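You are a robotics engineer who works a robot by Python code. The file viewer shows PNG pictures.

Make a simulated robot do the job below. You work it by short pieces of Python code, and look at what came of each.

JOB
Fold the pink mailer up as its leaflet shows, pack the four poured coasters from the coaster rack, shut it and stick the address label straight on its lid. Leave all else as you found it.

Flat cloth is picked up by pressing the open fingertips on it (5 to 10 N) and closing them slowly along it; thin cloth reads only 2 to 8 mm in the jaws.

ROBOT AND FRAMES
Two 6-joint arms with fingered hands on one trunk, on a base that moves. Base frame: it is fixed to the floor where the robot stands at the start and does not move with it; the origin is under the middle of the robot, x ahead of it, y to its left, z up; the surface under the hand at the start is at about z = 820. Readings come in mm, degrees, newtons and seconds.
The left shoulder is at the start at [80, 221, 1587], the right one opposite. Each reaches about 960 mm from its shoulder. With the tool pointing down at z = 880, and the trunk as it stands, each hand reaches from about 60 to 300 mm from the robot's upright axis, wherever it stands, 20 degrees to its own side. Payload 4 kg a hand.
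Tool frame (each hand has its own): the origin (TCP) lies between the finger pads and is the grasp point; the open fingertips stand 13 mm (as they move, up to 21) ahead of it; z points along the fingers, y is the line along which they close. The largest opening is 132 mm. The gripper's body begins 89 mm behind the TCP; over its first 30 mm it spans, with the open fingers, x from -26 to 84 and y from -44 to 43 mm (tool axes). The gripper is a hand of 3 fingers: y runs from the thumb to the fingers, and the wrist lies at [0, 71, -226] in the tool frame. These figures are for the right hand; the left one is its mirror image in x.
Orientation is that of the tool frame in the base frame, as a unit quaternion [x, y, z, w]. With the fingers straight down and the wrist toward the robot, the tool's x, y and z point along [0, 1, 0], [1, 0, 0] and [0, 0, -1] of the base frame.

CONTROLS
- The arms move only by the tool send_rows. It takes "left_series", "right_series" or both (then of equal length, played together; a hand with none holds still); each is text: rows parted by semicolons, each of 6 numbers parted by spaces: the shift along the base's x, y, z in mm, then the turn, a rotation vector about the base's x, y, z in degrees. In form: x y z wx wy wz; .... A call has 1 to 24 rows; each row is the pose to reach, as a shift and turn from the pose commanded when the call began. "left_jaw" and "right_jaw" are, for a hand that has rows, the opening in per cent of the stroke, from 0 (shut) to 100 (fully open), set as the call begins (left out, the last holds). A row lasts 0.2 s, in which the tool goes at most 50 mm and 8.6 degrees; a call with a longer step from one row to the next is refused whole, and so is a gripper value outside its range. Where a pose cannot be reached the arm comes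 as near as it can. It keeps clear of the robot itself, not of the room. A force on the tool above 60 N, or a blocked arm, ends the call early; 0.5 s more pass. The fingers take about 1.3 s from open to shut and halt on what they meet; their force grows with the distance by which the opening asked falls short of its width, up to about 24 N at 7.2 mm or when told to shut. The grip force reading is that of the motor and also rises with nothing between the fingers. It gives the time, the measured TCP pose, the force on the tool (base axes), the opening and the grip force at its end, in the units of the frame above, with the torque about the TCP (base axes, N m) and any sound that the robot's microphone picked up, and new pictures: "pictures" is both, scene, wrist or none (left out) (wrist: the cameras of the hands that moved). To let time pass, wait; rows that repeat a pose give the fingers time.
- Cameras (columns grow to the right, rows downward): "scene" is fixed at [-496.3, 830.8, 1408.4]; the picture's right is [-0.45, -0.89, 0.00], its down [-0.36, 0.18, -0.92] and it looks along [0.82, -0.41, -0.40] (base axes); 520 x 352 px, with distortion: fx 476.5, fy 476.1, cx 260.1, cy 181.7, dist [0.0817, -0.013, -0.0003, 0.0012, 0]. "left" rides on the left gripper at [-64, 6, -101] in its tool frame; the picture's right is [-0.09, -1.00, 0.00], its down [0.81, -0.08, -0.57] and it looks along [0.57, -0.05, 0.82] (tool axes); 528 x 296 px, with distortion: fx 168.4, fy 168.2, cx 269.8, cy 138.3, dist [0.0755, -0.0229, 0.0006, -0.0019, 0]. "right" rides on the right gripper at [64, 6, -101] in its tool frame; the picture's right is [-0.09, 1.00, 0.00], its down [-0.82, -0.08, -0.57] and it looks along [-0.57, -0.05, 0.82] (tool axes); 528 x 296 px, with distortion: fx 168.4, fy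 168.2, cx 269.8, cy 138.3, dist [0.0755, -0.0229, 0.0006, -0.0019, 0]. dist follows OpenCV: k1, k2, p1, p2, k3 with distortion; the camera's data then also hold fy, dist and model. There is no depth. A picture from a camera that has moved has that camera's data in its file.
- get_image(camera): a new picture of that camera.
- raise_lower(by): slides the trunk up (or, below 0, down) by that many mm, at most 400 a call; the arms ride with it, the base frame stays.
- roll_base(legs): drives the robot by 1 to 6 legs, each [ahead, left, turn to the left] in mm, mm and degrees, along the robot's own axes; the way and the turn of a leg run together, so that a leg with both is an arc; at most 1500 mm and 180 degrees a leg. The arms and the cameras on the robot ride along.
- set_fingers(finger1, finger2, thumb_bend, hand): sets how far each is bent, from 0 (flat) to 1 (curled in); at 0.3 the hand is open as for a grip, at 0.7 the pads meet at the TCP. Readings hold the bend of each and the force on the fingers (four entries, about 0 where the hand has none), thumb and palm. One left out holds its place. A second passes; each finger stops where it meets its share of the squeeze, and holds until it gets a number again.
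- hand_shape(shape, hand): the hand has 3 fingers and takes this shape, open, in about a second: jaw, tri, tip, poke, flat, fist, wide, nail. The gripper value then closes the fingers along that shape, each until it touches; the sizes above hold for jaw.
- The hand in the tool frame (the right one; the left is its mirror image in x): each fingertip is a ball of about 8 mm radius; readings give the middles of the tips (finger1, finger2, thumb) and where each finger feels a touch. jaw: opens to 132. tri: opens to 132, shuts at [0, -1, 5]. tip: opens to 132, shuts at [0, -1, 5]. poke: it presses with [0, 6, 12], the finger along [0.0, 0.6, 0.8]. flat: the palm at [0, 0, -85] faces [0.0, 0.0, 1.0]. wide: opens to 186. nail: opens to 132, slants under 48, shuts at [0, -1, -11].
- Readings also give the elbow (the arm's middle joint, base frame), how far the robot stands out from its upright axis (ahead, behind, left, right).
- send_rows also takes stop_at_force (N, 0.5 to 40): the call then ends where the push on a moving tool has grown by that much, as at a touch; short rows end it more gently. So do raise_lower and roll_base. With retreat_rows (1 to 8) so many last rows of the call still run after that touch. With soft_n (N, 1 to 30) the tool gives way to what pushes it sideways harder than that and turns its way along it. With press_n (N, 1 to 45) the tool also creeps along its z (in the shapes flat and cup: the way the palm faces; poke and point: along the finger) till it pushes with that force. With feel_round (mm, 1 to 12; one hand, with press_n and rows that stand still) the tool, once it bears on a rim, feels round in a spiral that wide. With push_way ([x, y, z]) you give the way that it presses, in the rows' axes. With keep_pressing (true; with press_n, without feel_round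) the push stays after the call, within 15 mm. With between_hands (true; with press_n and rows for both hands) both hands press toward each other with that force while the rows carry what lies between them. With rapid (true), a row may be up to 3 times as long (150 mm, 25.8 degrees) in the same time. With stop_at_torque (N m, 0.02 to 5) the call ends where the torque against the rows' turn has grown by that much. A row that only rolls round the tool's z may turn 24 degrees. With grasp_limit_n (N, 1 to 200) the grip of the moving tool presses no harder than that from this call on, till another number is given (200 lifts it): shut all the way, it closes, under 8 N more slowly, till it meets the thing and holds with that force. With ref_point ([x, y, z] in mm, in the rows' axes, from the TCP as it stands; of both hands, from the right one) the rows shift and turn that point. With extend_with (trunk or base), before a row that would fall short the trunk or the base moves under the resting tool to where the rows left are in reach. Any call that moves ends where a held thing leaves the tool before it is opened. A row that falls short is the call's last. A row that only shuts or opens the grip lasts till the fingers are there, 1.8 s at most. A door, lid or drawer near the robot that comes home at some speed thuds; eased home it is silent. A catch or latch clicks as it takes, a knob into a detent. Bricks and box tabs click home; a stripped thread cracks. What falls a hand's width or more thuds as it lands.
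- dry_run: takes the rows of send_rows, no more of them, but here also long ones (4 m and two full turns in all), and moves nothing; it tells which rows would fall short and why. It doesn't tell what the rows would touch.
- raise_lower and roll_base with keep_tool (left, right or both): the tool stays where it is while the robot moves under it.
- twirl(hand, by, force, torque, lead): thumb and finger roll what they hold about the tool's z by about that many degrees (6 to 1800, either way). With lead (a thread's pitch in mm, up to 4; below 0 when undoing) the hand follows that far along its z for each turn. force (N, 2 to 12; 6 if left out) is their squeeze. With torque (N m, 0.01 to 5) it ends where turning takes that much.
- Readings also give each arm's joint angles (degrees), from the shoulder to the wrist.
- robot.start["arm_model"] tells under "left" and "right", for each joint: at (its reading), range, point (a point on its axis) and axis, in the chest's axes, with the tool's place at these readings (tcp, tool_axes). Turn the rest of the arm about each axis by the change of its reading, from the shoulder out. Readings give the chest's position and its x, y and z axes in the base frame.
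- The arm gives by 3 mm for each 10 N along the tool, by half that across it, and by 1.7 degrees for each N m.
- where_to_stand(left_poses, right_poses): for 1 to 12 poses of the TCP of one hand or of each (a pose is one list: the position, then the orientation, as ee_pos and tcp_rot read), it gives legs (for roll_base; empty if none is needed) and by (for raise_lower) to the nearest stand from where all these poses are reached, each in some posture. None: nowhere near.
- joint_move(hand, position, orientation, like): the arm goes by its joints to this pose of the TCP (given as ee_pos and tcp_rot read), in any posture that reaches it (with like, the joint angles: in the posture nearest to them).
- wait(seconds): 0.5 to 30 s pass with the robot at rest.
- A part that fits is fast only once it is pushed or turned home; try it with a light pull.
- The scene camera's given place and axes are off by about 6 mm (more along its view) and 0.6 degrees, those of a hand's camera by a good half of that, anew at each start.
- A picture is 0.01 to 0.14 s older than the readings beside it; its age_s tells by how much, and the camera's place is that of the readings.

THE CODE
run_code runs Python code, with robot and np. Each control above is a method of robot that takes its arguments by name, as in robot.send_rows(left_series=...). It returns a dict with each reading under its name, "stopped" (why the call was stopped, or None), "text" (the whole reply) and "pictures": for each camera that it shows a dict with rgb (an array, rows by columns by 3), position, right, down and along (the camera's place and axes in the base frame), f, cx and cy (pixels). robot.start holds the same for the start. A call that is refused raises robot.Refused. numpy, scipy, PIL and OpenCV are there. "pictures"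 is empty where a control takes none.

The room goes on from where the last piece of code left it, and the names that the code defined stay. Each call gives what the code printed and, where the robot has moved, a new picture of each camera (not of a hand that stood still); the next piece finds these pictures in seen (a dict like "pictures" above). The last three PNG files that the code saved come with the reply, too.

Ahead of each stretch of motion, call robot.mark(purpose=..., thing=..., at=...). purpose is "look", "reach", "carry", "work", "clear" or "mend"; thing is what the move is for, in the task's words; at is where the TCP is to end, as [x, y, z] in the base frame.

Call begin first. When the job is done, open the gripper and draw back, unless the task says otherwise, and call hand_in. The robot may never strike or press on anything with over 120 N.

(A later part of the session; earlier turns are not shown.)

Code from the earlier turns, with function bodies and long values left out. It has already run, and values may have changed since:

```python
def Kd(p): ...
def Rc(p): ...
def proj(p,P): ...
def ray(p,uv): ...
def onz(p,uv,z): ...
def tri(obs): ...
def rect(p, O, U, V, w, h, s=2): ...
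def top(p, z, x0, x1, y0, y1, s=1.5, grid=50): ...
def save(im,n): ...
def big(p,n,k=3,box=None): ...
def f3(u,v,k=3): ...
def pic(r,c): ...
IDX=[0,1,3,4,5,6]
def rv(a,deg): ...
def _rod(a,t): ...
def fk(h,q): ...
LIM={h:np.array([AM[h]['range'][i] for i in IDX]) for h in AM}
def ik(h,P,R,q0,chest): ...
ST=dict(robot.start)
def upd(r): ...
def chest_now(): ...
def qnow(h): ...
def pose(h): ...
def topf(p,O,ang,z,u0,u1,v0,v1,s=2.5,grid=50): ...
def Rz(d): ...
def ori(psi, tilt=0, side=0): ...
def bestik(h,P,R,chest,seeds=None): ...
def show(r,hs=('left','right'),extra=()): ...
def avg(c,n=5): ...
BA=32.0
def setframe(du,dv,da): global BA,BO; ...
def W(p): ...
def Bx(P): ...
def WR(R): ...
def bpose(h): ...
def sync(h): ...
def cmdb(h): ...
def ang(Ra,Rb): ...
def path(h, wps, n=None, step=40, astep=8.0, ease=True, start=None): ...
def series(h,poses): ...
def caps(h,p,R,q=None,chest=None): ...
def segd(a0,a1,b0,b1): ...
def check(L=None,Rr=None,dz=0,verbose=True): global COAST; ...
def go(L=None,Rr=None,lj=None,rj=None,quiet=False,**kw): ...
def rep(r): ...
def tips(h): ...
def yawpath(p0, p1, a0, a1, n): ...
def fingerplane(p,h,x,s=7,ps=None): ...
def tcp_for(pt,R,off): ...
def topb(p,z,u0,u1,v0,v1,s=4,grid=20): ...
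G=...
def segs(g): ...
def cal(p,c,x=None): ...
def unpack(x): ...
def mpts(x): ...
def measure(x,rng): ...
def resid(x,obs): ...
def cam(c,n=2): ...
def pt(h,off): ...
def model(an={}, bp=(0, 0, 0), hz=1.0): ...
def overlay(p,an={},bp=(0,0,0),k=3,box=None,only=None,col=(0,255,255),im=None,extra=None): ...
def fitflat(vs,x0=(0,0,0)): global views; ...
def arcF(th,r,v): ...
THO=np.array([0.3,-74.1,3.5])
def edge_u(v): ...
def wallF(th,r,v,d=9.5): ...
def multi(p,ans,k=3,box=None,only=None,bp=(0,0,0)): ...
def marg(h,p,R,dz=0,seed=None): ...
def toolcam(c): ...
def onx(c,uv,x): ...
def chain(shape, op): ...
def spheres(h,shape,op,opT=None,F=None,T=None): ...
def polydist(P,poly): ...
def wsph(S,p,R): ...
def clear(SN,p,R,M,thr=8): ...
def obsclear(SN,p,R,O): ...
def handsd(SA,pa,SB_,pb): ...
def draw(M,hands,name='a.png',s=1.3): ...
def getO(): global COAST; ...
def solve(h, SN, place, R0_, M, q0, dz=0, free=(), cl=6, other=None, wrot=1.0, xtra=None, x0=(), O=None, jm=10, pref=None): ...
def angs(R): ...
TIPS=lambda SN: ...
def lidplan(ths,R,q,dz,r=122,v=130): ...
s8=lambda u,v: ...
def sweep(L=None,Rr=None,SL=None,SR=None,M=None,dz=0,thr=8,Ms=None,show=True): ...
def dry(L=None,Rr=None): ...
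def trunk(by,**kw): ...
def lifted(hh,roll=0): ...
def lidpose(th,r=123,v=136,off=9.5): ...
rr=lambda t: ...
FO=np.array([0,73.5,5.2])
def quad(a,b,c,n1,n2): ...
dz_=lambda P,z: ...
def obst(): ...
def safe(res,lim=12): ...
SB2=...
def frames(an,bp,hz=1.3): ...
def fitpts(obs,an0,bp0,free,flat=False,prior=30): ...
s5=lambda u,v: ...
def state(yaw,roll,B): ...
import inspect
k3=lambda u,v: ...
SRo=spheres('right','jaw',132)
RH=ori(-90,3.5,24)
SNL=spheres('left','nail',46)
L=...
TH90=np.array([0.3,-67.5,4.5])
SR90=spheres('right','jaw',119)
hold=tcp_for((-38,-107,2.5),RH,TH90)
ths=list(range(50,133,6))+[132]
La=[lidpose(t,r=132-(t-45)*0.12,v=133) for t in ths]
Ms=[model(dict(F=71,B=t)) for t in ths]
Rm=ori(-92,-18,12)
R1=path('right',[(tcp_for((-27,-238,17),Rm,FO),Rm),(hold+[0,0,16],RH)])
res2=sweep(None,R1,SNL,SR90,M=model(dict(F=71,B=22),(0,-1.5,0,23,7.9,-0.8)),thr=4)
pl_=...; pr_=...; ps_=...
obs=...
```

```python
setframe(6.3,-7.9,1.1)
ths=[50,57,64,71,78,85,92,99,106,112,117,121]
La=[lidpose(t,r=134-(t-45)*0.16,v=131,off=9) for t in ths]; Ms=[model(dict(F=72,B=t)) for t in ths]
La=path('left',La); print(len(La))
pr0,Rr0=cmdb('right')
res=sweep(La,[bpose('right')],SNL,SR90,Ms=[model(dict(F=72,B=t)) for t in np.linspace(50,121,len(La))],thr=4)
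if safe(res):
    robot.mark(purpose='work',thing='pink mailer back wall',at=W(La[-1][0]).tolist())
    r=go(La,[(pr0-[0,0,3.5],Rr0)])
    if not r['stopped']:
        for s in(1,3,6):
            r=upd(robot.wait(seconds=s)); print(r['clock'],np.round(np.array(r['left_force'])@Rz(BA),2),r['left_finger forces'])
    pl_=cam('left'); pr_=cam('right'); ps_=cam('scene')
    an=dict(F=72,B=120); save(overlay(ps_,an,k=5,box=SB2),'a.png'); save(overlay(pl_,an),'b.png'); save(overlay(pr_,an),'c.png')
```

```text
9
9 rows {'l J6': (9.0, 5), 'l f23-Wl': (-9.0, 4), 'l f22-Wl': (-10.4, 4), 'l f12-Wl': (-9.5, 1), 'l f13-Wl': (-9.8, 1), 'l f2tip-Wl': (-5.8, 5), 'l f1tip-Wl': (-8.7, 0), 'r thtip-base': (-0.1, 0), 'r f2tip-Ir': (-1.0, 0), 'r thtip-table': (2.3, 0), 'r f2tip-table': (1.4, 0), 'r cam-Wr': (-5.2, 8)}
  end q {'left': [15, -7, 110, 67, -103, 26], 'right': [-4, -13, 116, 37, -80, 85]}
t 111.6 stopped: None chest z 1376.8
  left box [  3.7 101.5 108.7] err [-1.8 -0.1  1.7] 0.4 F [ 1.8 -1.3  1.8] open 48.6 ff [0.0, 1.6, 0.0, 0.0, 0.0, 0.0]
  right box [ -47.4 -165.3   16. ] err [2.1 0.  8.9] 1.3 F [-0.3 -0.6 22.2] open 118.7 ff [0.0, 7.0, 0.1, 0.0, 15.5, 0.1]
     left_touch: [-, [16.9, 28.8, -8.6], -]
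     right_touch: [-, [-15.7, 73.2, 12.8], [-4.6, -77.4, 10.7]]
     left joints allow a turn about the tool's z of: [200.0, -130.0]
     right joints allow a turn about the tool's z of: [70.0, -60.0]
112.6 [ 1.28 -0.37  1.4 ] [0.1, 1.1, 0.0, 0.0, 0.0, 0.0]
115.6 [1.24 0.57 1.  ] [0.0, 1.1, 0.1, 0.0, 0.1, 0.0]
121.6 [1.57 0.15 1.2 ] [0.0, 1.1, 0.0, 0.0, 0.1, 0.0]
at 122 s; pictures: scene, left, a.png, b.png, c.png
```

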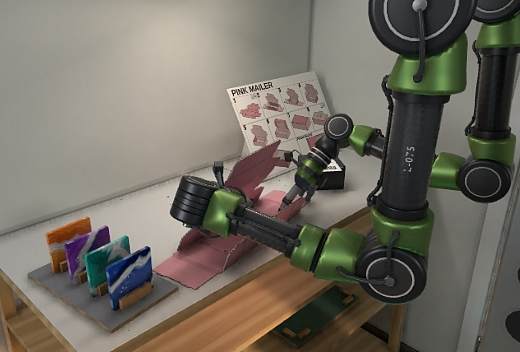

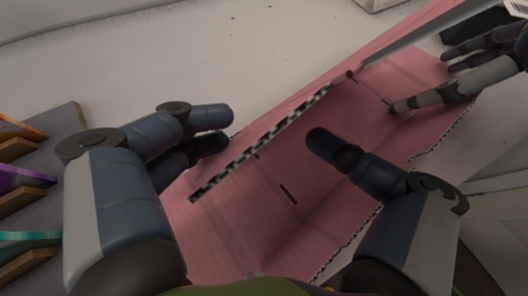

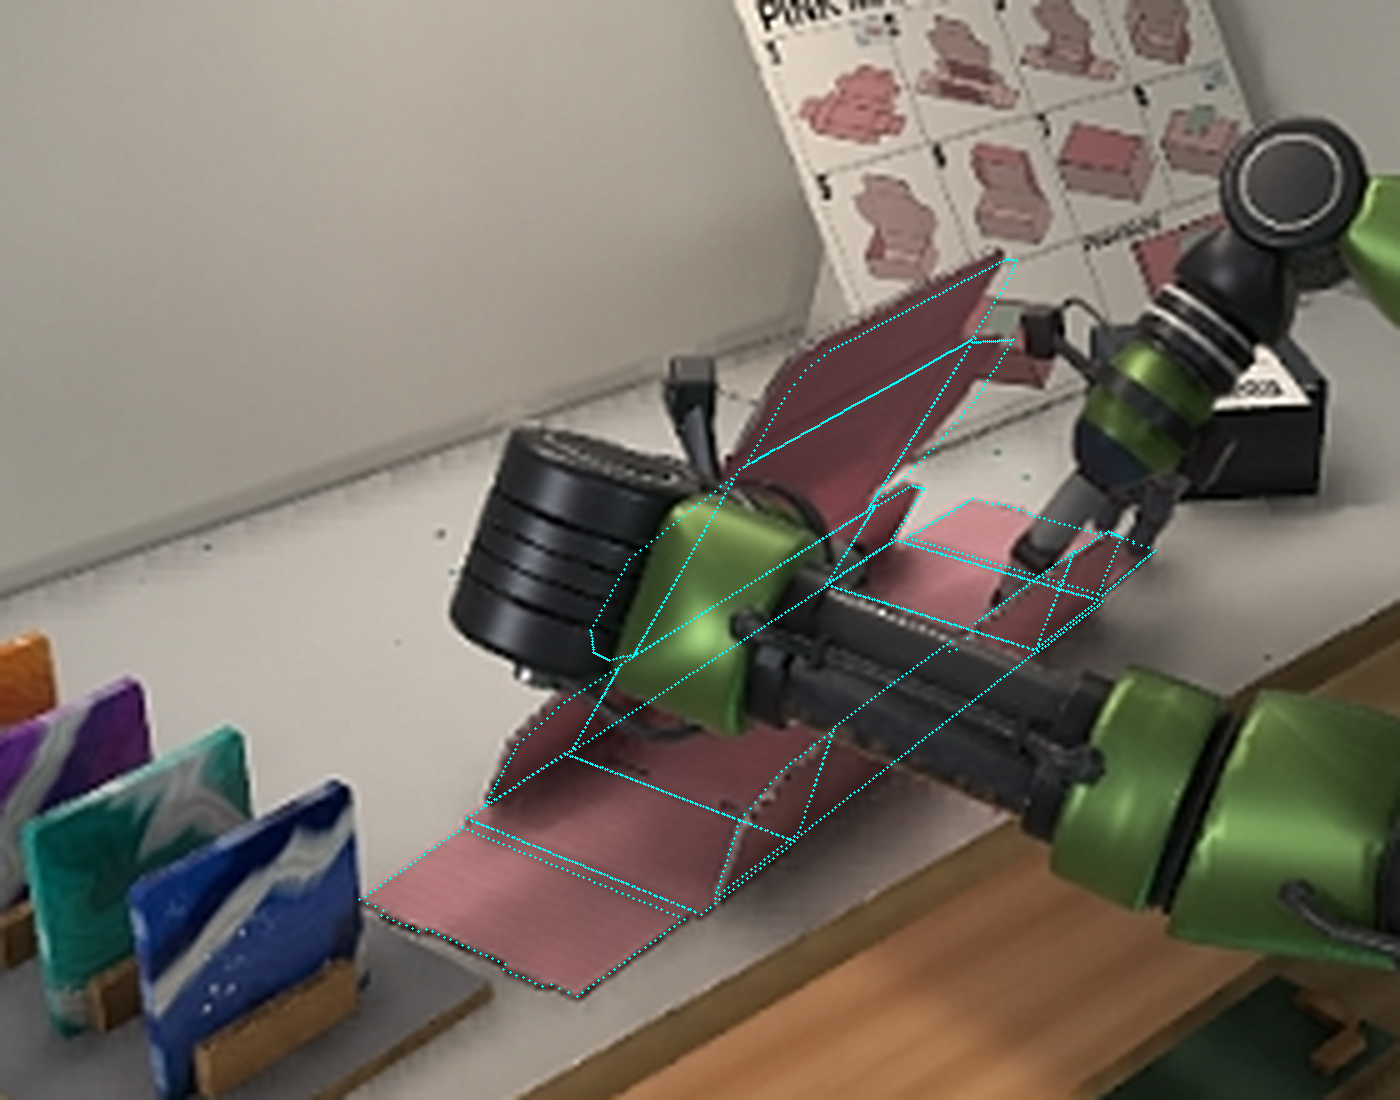

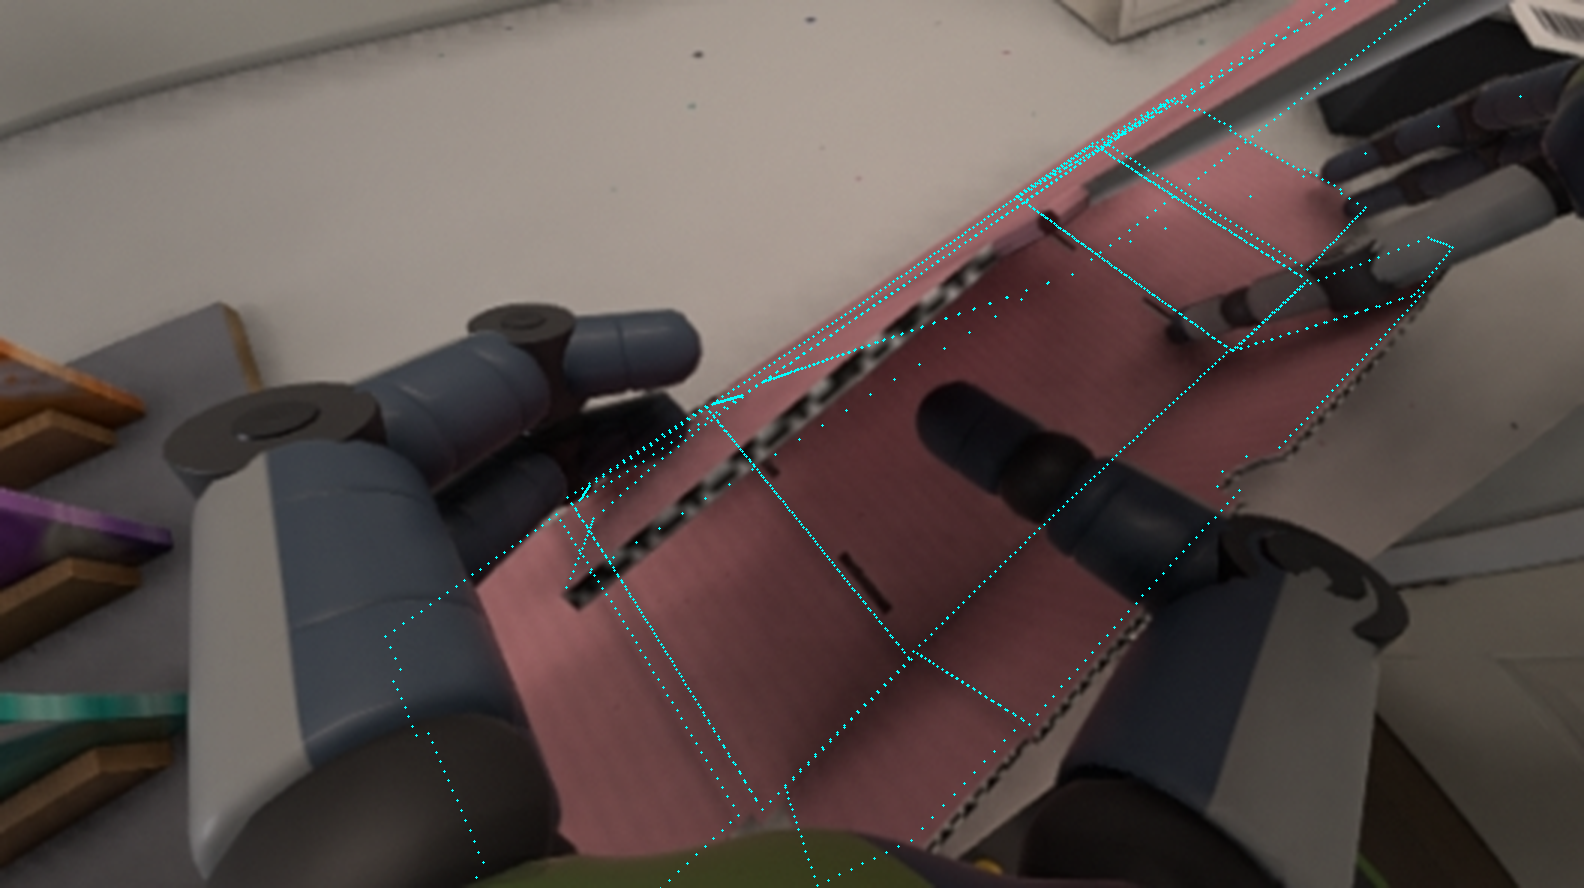

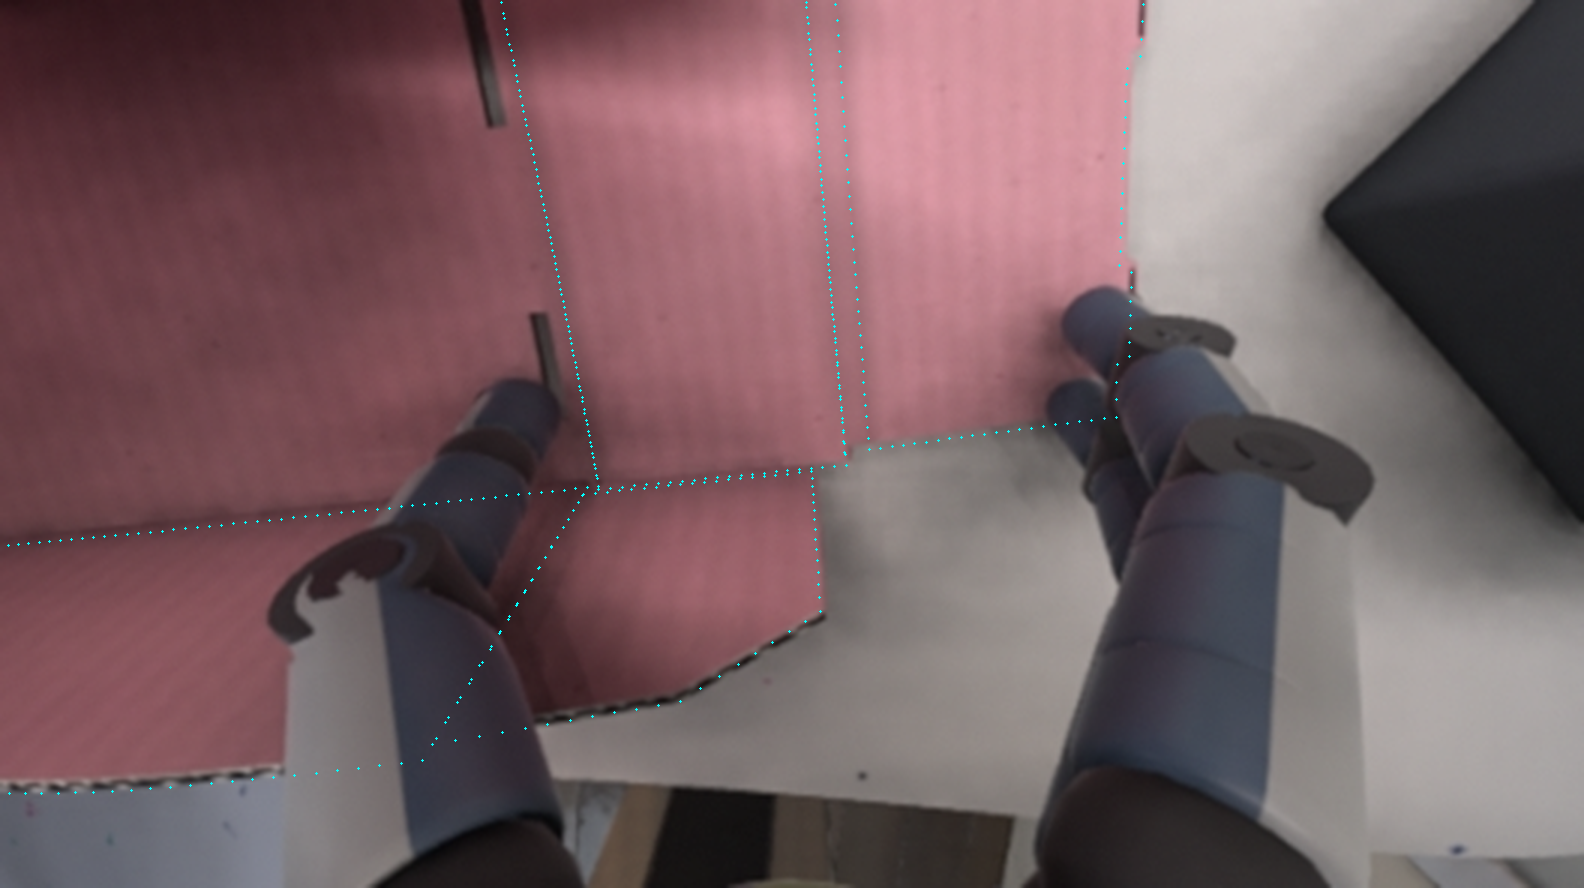

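```python
ths=[125,129,133,136,139,141]
La=[lidpose(t,r=122,v=128,off=9) for t in ths]
res=sweep(La,[bpose('right')],SNL,SR90,Ms=[model(dict(F=72,B=t)) for t in ths],thr=4)
if safe(res):
    robot.mark(purpose='work',thing='pink mailer back wall',at=W(La[-1][0]).tolist())
    r=go(La+[La[-1]])
    pl_=cam('left'); pr_=cam('right'); ps_=cam('scene')
    ans=[dict(F=72,B=b) for b in(130,140)]; save(multi(ps_,ans,k=5,box=SB2,only=['B','L','T','Wr','EBl','Il']),'a.png'); save(multi(pl_,ans,only=['B','L','T','Wl','EBl','base']),'b.png')
```

```text
6 rows {'l J6': (13.4, 0), 'l f23-Wl': (1.5, 0), 'l f2tip-Wl': (-0.4, 0), 'r thtip-base': (-0.7, 0), 'r th1-EFr': (3.7, 0), 'r cam-Wr': (-9.0, 0), 'r thtip-Sr': (4.0, 0), 'r f2tip-Ir': (-1.0, 0), 'r thtip-table': (1.7, 0), 'r f2tip-table': (1.4, 0), 'r palm-Wr': (-8.2, 5)}
  end q {'left': [15, -13, 112, 64, -99, 17], 'right': [-4, -13, 116, 37, -80, 85]}
t 123.2 stopped: None chest z 1376.8
  left box [-31.1 100.   83.3] err [-1.9  1.   0.7] 0.4 F [2.3 0.3 0.8] open 48.5 ff [0.0, 1.6, 0.0, 0.1, 0.1, 0.1]
  right box [ -47.4 -165.3   16.1] err [2.1 0.  9. ] 1.2 F [-0.1 -0.3 22.9] open 118.6 ff [0.1, 8.0, 0.0, 0.0, 14.7, 0.0]
     left_touch: [-, [17.3, 31.4, -6.4], -]
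     right_touch: [-, [-15.7, 73.1, 11.8], [-5.4, -76.8, 11.3]]
     left joints allow a turn about the tool's z of: [190.0, -150.0]
at 123 s; pictures: scene, left, a.png, b.png
```

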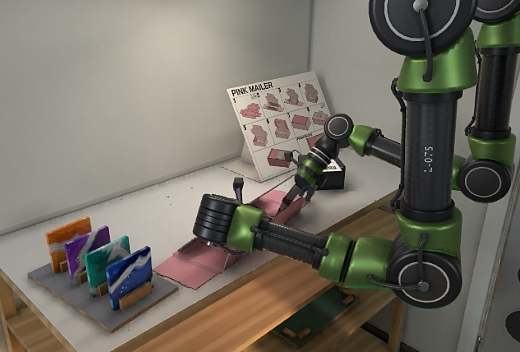

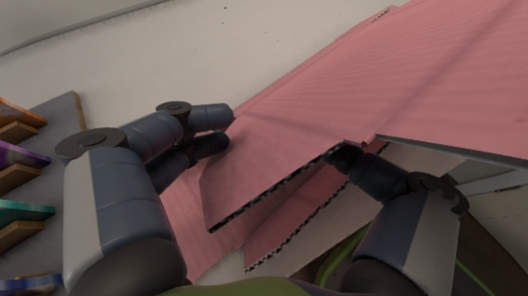

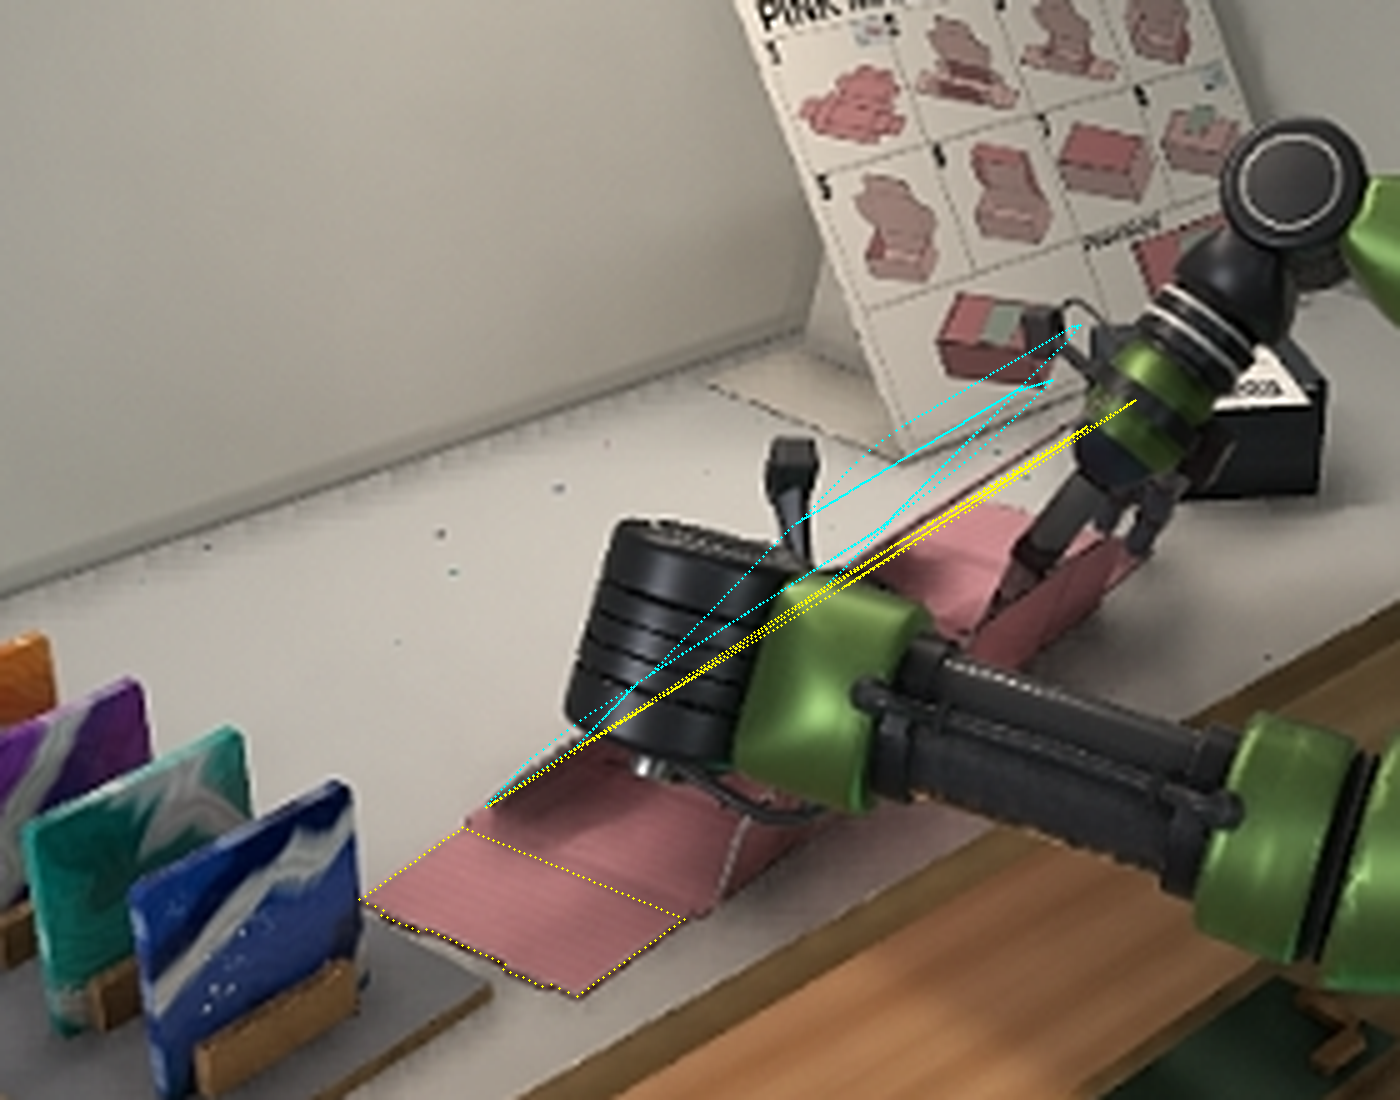

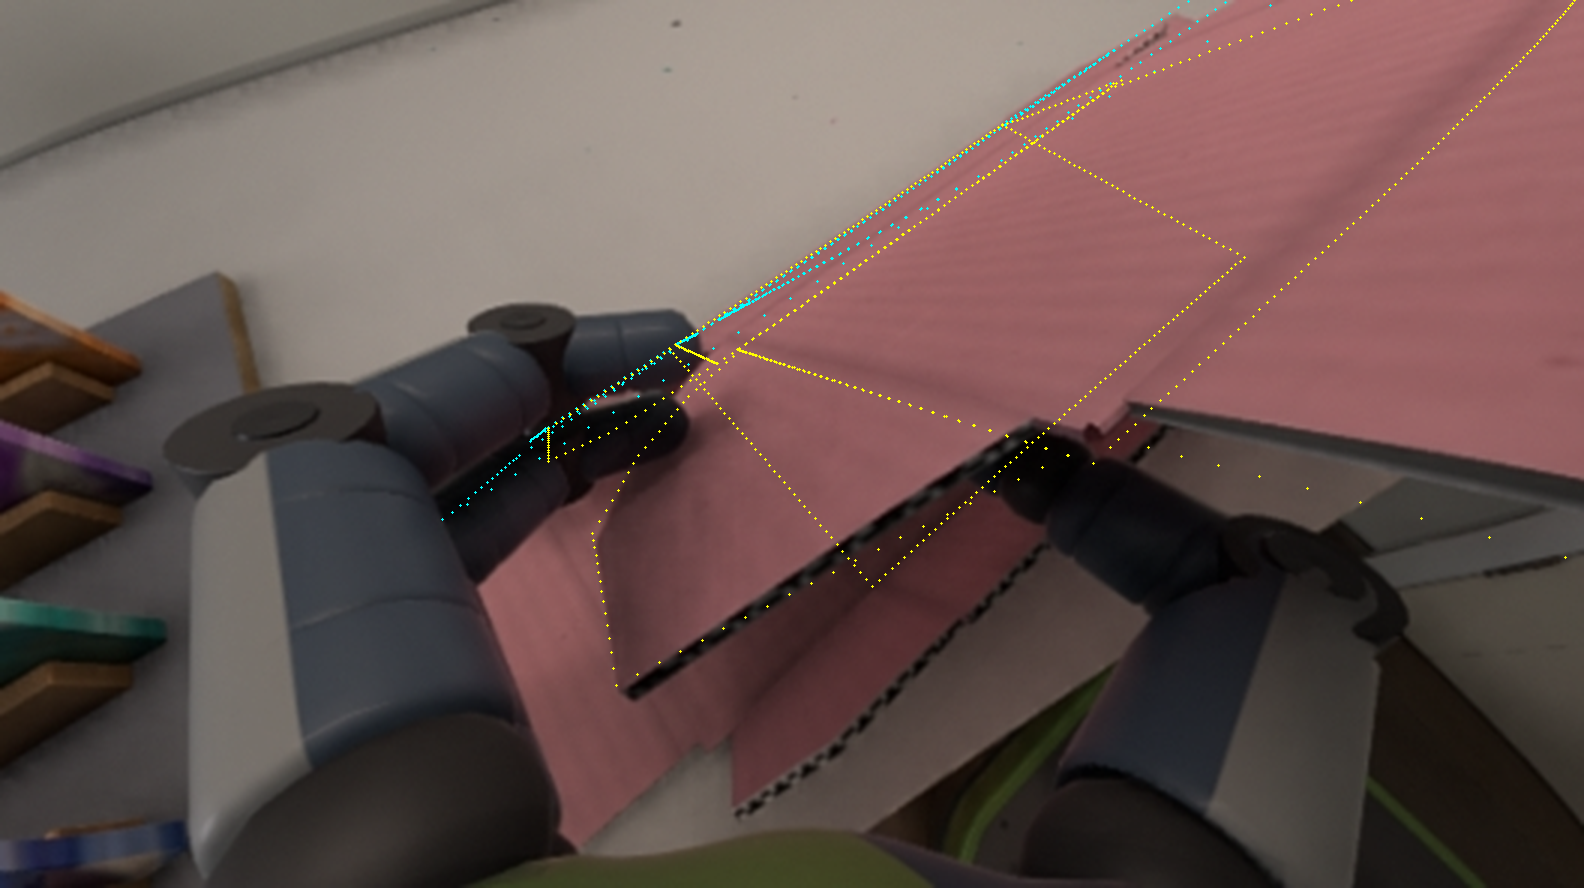

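```python
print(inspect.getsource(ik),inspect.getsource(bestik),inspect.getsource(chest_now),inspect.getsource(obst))
print(LIM, IDX)
ch=chest_now(); print(Bx(ch[0]), np.round(Rz(BA).T@ch[1],2))
print({k:ST[k] for k in ST if 'stand' in k or 'base' in k or 'elbow' in k})
print(np.round(fk('right',qnow('right'))[2]))
```

```text
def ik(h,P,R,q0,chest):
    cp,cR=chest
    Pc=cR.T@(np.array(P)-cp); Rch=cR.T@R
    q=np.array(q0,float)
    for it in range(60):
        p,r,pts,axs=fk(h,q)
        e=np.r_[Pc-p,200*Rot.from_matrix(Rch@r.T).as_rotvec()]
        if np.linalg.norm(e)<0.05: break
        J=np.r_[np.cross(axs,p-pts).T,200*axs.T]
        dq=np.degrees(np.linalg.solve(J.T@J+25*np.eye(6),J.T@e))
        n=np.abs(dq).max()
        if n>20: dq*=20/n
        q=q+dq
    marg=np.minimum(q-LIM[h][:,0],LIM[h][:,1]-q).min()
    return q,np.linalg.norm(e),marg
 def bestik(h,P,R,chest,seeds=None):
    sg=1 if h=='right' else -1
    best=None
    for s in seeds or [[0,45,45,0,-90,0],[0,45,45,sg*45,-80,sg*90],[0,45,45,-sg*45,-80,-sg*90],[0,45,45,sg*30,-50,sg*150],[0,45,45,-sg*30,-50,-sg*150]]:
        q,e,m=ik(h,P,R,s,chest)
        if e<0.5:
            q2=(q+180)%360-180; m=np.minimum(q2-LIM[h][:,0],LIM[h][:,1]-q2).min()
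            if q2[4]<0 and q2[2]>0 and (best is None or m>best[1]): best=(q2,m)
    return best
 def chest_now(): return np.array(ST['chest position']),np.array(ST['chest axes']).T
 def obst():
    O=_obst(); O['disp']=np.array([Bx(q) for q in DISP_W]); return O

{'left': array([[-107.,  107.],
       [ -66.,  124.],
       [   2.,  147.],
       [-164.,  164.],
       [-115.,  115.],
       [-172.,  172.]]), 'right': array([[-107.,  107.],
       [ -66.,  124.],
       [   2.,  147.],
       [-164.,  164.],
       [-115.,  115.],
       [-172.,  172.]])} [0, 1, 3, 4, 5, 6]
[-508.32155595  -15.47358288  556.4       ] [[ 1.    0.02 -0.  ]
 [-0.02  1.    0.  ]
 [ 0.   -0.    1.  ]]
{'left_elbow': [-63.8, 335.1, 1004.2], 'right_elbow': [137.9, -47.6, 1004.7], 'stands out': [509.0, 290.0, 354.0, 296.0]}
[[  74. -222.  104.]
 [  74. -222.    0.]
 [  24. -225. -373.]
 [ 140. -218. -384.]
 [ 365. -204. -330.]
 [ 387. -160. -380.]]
at 123 s; pictures: none, as the robot has not moved
```

```python
def chestb(u,v,z,yaw): return (W([u,v,z]),Rz(BA+yaw))
def mg(h,p,R,c):
    b=bestik(h,W(p),WR(R),c); return None if b is None else (int(b[1]),np.round(b[0]).astype(int).tolist())
for sd in(-40,-55,-70):
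    R=ori(180,0,sd); p=tcp_for((0,-85,45),R,(0,0,5))
    for cv,cu,yaw in[(-15,-508,-1),(-150,-530,-1),(-300,-555,-1),(-300,-500,20),(-15,-508,20),(-15,-508,-20),(130,-480,-10)]:
        print(sd,cv,yaw,[mg('right',p,R,chestb(cu,cv,z,yaw)) for z in(450,556,660,760)])
```

```text
-40 -15 -1 [(12, [-2, 2, 119, 30, -75, -159]), (2, [-2, -2, 105, 34, -60, -170]), (-5, [-2, -2, 87, 42, -46, 177]), (17, [-2, 4, 63, 59, -34, 155])]
-40 -150 -1 [(28, [-21, 9, 110, 15, -68, -144]), (22, [-21, 5, 97, 18, -51, -150]), (12, [-21, 6, 79, 26, -35, -159]), (0, [-21, 13, 52, 51, -18, 172])]
-40 -300 -1 [(42, [-36, 22, 92, 2, -60, -130]), (41, [-36, 19, 78, 3, -43, -131]), (38, [-36, 22, 56, 5, -24, -133]), None]
-40 -300 20 [(30, [-21, 4, 117, -3, -67, -124]), (43, [-21, 0, 103, -4, -49, -122]), (52, [-21, 0, 85, -6, -32, -120]), (58, [-21, 6, 60, -14, -13, -111])]
-40 -15 20 [(7, [27, -9, 130, 35, -80, -165]), (-4, [27, -13, 116, 39, -64, -177]), (2, [27, -13, 98, 46, -52, 169]), (21, [27, -7, 76, 60, -41, 150])]
-40 -15 -20 [(12, [-22, 13, 105, 30, -72, -160]), (2, [-22, 10, 91, 34, -58, -170]), (-4, [-22, 11, 72, 43, -44, 176]), (26, [-22, 20, 41, 67, -31, 146])]
-40 130 -10 [(-2, [9, 7, 113, 43, -85, -174]), (-1, [9, 2, 100, 45, -72, 174]), (12, [9, 3, 82, 51, -61, 159]), (32, [9, 10, 56, 62, -50, 139])]
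-55 -15 -1 [(9, [5, 0, 113, 47, -69, -163]), (-6, [5, -2, 98, 54, -58, -178]), (9, [5, 0, 77, 66, -49, 163]), (38, [5, 10, 46, 86, -44, 133])]
-55 -150 -1 [(24, [-15, 5, 108, 32, -57, -148]), (10, [-15, 3, 92, 41, -43, -161]), (-2, [-15, 6, 71, 61, -31, 175]), (32, [-15, 18, 34, 106, -28, 124])]
-55 -300 -1 [(40, [-32, 17, 92, 16, -47, -131]), (30, [-32, 16, 75, 24, -30, -141]), (-5, [-32, 21, 49, 58, -14, -177]), None]
-55 -300 20 [(31, [-16, -2, 116, 9, -50, -124]), (43, [-16, -5, 100, 13, -33, -129]), (28, [-16, -2, 80, 26, -16, -143]), (33, [-16, 7, 50, 131, -9, 111])]
-55 -15 20 [(3, [35, -10, 124, 52, -76, -168]), (-3, [35, -12, 108, 58, -65, 176]), (13, [35, -10, 88, 66, -57, 158]), (35, [35, -2, 61, 79, -52, 136])]
-55 -15 -20 [(8, [-17, 11, 100, 47, -66, -163]), (-6, [-17, 9, 84, 54, -55, -178]), (12, [-17, 13, 61, 68, -45, 160]), None]
-55 130 -10 [(-2, [15, 7, 106, 58, -83, -175]), (2, [15, 4, 90, 61, -74, 170]), (19, [15, 8, 69, 67, -66, 152]), (26, [15, 22, 28, 81, -58, 123])]
-70 -15 -1 [(3, [9, -1, 106, 65, -65, -169]), (0, [9, -1, 88, 74, -58, 173]), (22, [9, 5, 62, 87, -55, 150]), None]
-70 -150 -1 [(15, [-11, 2, 102, 53, -48, -157]), (-7, [-11, 3, 84, 70, -39, -180]), (24, [-11, 9, 57, 96, -37, 147]), None]
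-70 -300 -1 [(30, [-29, 14, 87, 37, -33, -141]), (-1, [-29, 15, 68, 66, -21, -173]), (27, [-29, 27, 29, 130, -26, 118]), None]
-70 -300 20 [(35, [-13, -7, 111, 28, -34, -131]), (15, [-13, -6, 93, 50, -20, -156]), (30, [-13, -1, 69, 111, -16, 141]), (8, [-13, 19, 19, 156, -39, 92])]
-70 -15 20 [(0, [40, -11, 115, 69, -73, -173]), (2, [40, -10, 97, 75, -68, 170]), (21, [40, -5, 74, 83, -64, 150]), (32, [40, 9, 34, 95, -64, 123])]
-70 -15 -20 [(2, [-13, 10, 92, 65, -61, -169]), (1, [-13, 11, 73, 75, -55, 171]), (29, [-13, 20, 41, 93, -52, 142]), None]
-70 130 -10 [(-4, [18, 7, 96, 72, -81, -177]), (6, [18, 7, 78, 75, -76, 166]), (28, [18, 15, 49, 82, -71, 144]), None]
at 123 s; pictures: none, as the robot has not moved
```

```python
SLc=spheres('left','jaw',0); SRc=spheres('right','jaw',0)
TC=np.array([0,-8.5,4.])
def earpose(h,wall,th,ep,R,z,d):
    # thumb tip at height z, distance d from the ear's hinge, hand just touching the ear's outer face
    s=1 if h=='left' else -1; t=1 if wall=='B' else -1; nm='E'+wall+('l' if s>0 else 'r')
    an={wall:th,nm:ep}; T=frames(an,(0,0,0))[nm]; n=-T[:3,2]
    P=lambda r:(T@[t*(G['b']+r),s*(G['e']+d),1,1])[:3]+n*9.4
    r=(z-P(0)[2])/(P(1)[2]-P(0)[2]); p=tcp_for(P(r),R,TC); S=(SLc if s>0 else SRc)[0]; poly=model(an)[nm]
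    for k in np.arange(40,-5,-0.5):
        if (polydist(wsph(S,p+n*k,R),poly)-S[:,3]-1.4).min()<0: break
    return p+n*k,R,r,k
def earpath(h,wall,tab,base):
    s=1 if h=='left' else -1; out=[];Ms=[]
    for th,ep,ps,tl,sd,z,d in tab:
        p,R,r,k=earpose(h,wall,th,ep,ori(s*ps,tl,s*sd),z,d); an=dict(base); an.update({wall:th,'E'+wall+('l' if s>0 else 'r'):ep})
        out.append((p,R)); Ms.append(model(an)); print(th,ep,'tip',np.round(p+R@TC),'r',round(r),'k',k,{a[0]+'-'+a[1]:b for a,b in clear(SLc if s>0 else SRc,p,R,Ms[-1],5).items()})
    return out,Ms
tabB=[(63,0,90,-28,0,20,38),(88,5,90,-28,0,20,38),(88,30,90,-30,0,22,40),(80,60,95,-32,0,28,44),(70,90,105,-35,0,35,46),(63,115,115,-38,0,38,46),(58,140,125,-40,0,38,46)]
LB,MsB=earpath('left','B',tabB,dict(F=72))
res=sweep(LB,[bpose('right')],SLc,SR90,Ms=MsB,thr=-20)
tabF=[(72,0,100,-28,0,20,38),(88,5,100,-28,0,20,38),(88,30,100,-30,0,22,40),(82,60,90,-32,0,26,44),(75,90,80,-35,0,30,46),(70,115,70,-38,0,33,46),(66,140,60,-40,0,34,46)]
LF,MsF=earpath('left','F',tabF,dict(B=63,EBl=70))
res=sweep(LF,[bpose('right')],SLc,SR90,Ms=MsF,thr=-20)
```

```text
63 0 tip [108. 143.  10.] r 26 k 23.0 {'th1-EBl': -0.3, 'th2-EBl': 1.2, 'th1-Wl': 0.6, 'palm-Wl': 4.7, 'f23-table': -4.2, 'f22-table': 1.1, 'f12-table': 1.1, 'thtip-table': 1.3, 'f13-table': -4.2, 'f2tip-table': -7.1, 'f1tip-table': -7.1}
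88 5 tip [ 84. 145.  20.] r 19 k 10.0 {'f23-EBl': -0.1, 'f2tip-EBl': -0.1, 'palm-Wl': 5.0, 'f23-Sl': 4.1, 'f2tip-Sl': 1.4, 'f1tip-table': 3.0, 'f2tip-table': 3.0}
88 30 tip [ 60. 147.  22.] r 20 k 4.5 {'th1-EBl': 1.4, 'f23-EBl': 5.0, 'f2tip-EBl': 1.6, 'th2-EBl': -0.2, 'th3-EBl': 4.1, 'f1tip-Sl': 3.1, 'f23-Sl': 5.0, 'f2tip-Sl': 2.3, 'f1tip-table': 4.7, 'f2tip-table': 4.7}
80 60 tip [ 40. 140.  28.] r 21 k 5.5 {'th1-EBl': 4.6, 'th3-EBl': 4.8, 'th2-EBl': -0.1}
70 90 tip [ 30. 115.  35.] r 19 k 0.5 {'thtip-EBl': 1.2, 'th3-EBl': 1.2, 'th2-EBl': -0.1}
63 115 tip [34. 94. 38.] r 18 k -1.0 {'thtip-EBl': -0.3, 'th3-EBl': 1.2, 'th2-EBl': 3.7}
58 140 tip [47. 75. 38.] r 20 k -1.0 {'f1tip-EBl': 3.6, 'thtip-EBl': -0.4, 'th3-EBl': 2.6}
7 rows {'l wrist-coast': (21.5, 3), 'l J6': (11.1, 2)}
  end q {'left': [8, -4, 97, 77, -63, 99], 'right': [-4, -13, 116, 37, -80, 85]}
72 0 tip [-99. 143.  15.] r 23 k 17.0 {'th1-EFl': -0.0, 'th2-EFl': 0.8, 'f1tip-table': -1.9, 'f23-table': 1.0, 'f2tip-table': -1.9, 'f13-table': 1.0}
88 5 tip [-81. 144.  20.] r 19 k 7.0 {'f1tip-EFl': -0.3, 'th1-EFl': 2.5, 'th2-EFl': 2.5, 'f13-EFl': 1.0, 'f1tip-Sl': 1.4, 'f13-Sl': 4.5, 'f1tip-table': 3.1, 'f2tip-table': 3.1}
88 30 tip [-60. 147.  22.] r 20 k 5.0 {'th1-EFl': 1.2, 'th3-EFl': 4.6, 'th2-EFl': -0.2, 'f1tip-Sl': 2.3, 'f2tip-Sl': 4.2, 'f13-Sl': 4.9, 'f1tip-table': 4.7, 'f2tip-table': 4.7}
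82 60 tip [-39. 140.  26.] r 20 k 5.0 {'th1-EFl': 3.5, 'th3-EFl': 4.6, 'th2-EFl': -0.0}
75 90 tip [-27. 115.  30.] r 17 k 0.5 {'thtip-EFl': 1.2, 'th3-EFl': 1.2, 'th2-EFl': -0.3}
70 115 tip [-30.  94.  33.] r 17 k -1.0 {'thtip-EFl': -0.3, 'th3-EFl': 0.9, 'th2-EFl': 2.8}
66 140 tip [-41.  75.  34.] r 19 k -1.0 {'thtip-EFl': -0.4, 'f2tip-EFl': 3.3, 'th3-EFl': 2.0, 'f11-EBl': 4.5}
7 rows {'l J6': (-9.9, 6), 'l wrist-coast': (9.6, 6)}
  end q {'left': [7, 18, 69, 76, -125, 79], 'right': [-4, -13, 116, 37, -80, 85]}
at 123 s; pictures: none, as the robot has not moved
```

```python
ths=[132,122,112,102,92,82,72,62,56]
La=path('left',[lidpose(t,r=124,v=128+(141-t)*0.14,off=9) for t in ths]); print(len(La))
res=sweep(La,[bpose('right')],SNL,SR90,M={},thr=4)
if safe(res):
    robot.mark(purpose='clear',thing='pink mailer back wall',at=W(La[-1][0]).tolist())
    r=go(La)
    pl_=cam('left'); pr_=cam('right'); ps_=cam('scene')
    ans=[dict(F=72,B=b) for b in(58,66)]; save(multi(ps_,ans,k=5,box=SB2,only=['B','L','T','Wr','EBl','Il']),'a.png'); save(multi(pl_,ans,only=['B','L','T','Wl','EBl','base']),'b.png')
```

```text
9
9 rows {'l J6': (8.8, 3), 'r thtip-table': (1.7, 0), 'r f2tip-table': (1.4, 0)}
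  end q {'left': [15, 28, 60, 91, -102, 66], 'right': [-4, -13, 116, 37, -80, 85]}
t 126.3 stopped: None chest z 1376.8
  left box [144.2 111.2 111.4] err [ 0.7 -0.3 -0. ] 0.2 F [ 0.2  0.5 -0.4] open 46.3 ff [0.0, 0.0, 0.0, 0.0, 0.0, 0.0]
  right box [ -47.5 -165.1   16. ] err [2.1 0.2 8.9] 1.2 F [-0.8 -1.6 23.5] open 118.5 ff [0.0, 8.6, 0.0, 0.1, 14.9, 0.1]
     right_touch: [-, [-15.8, 74.0, 11.8], [-5.5, -76.7, 11.2]]
     left joints allow a turn about the tool's z of: [20.0, -90.0]
at 126 s; pictures: scene, left, a.png, b.png
```

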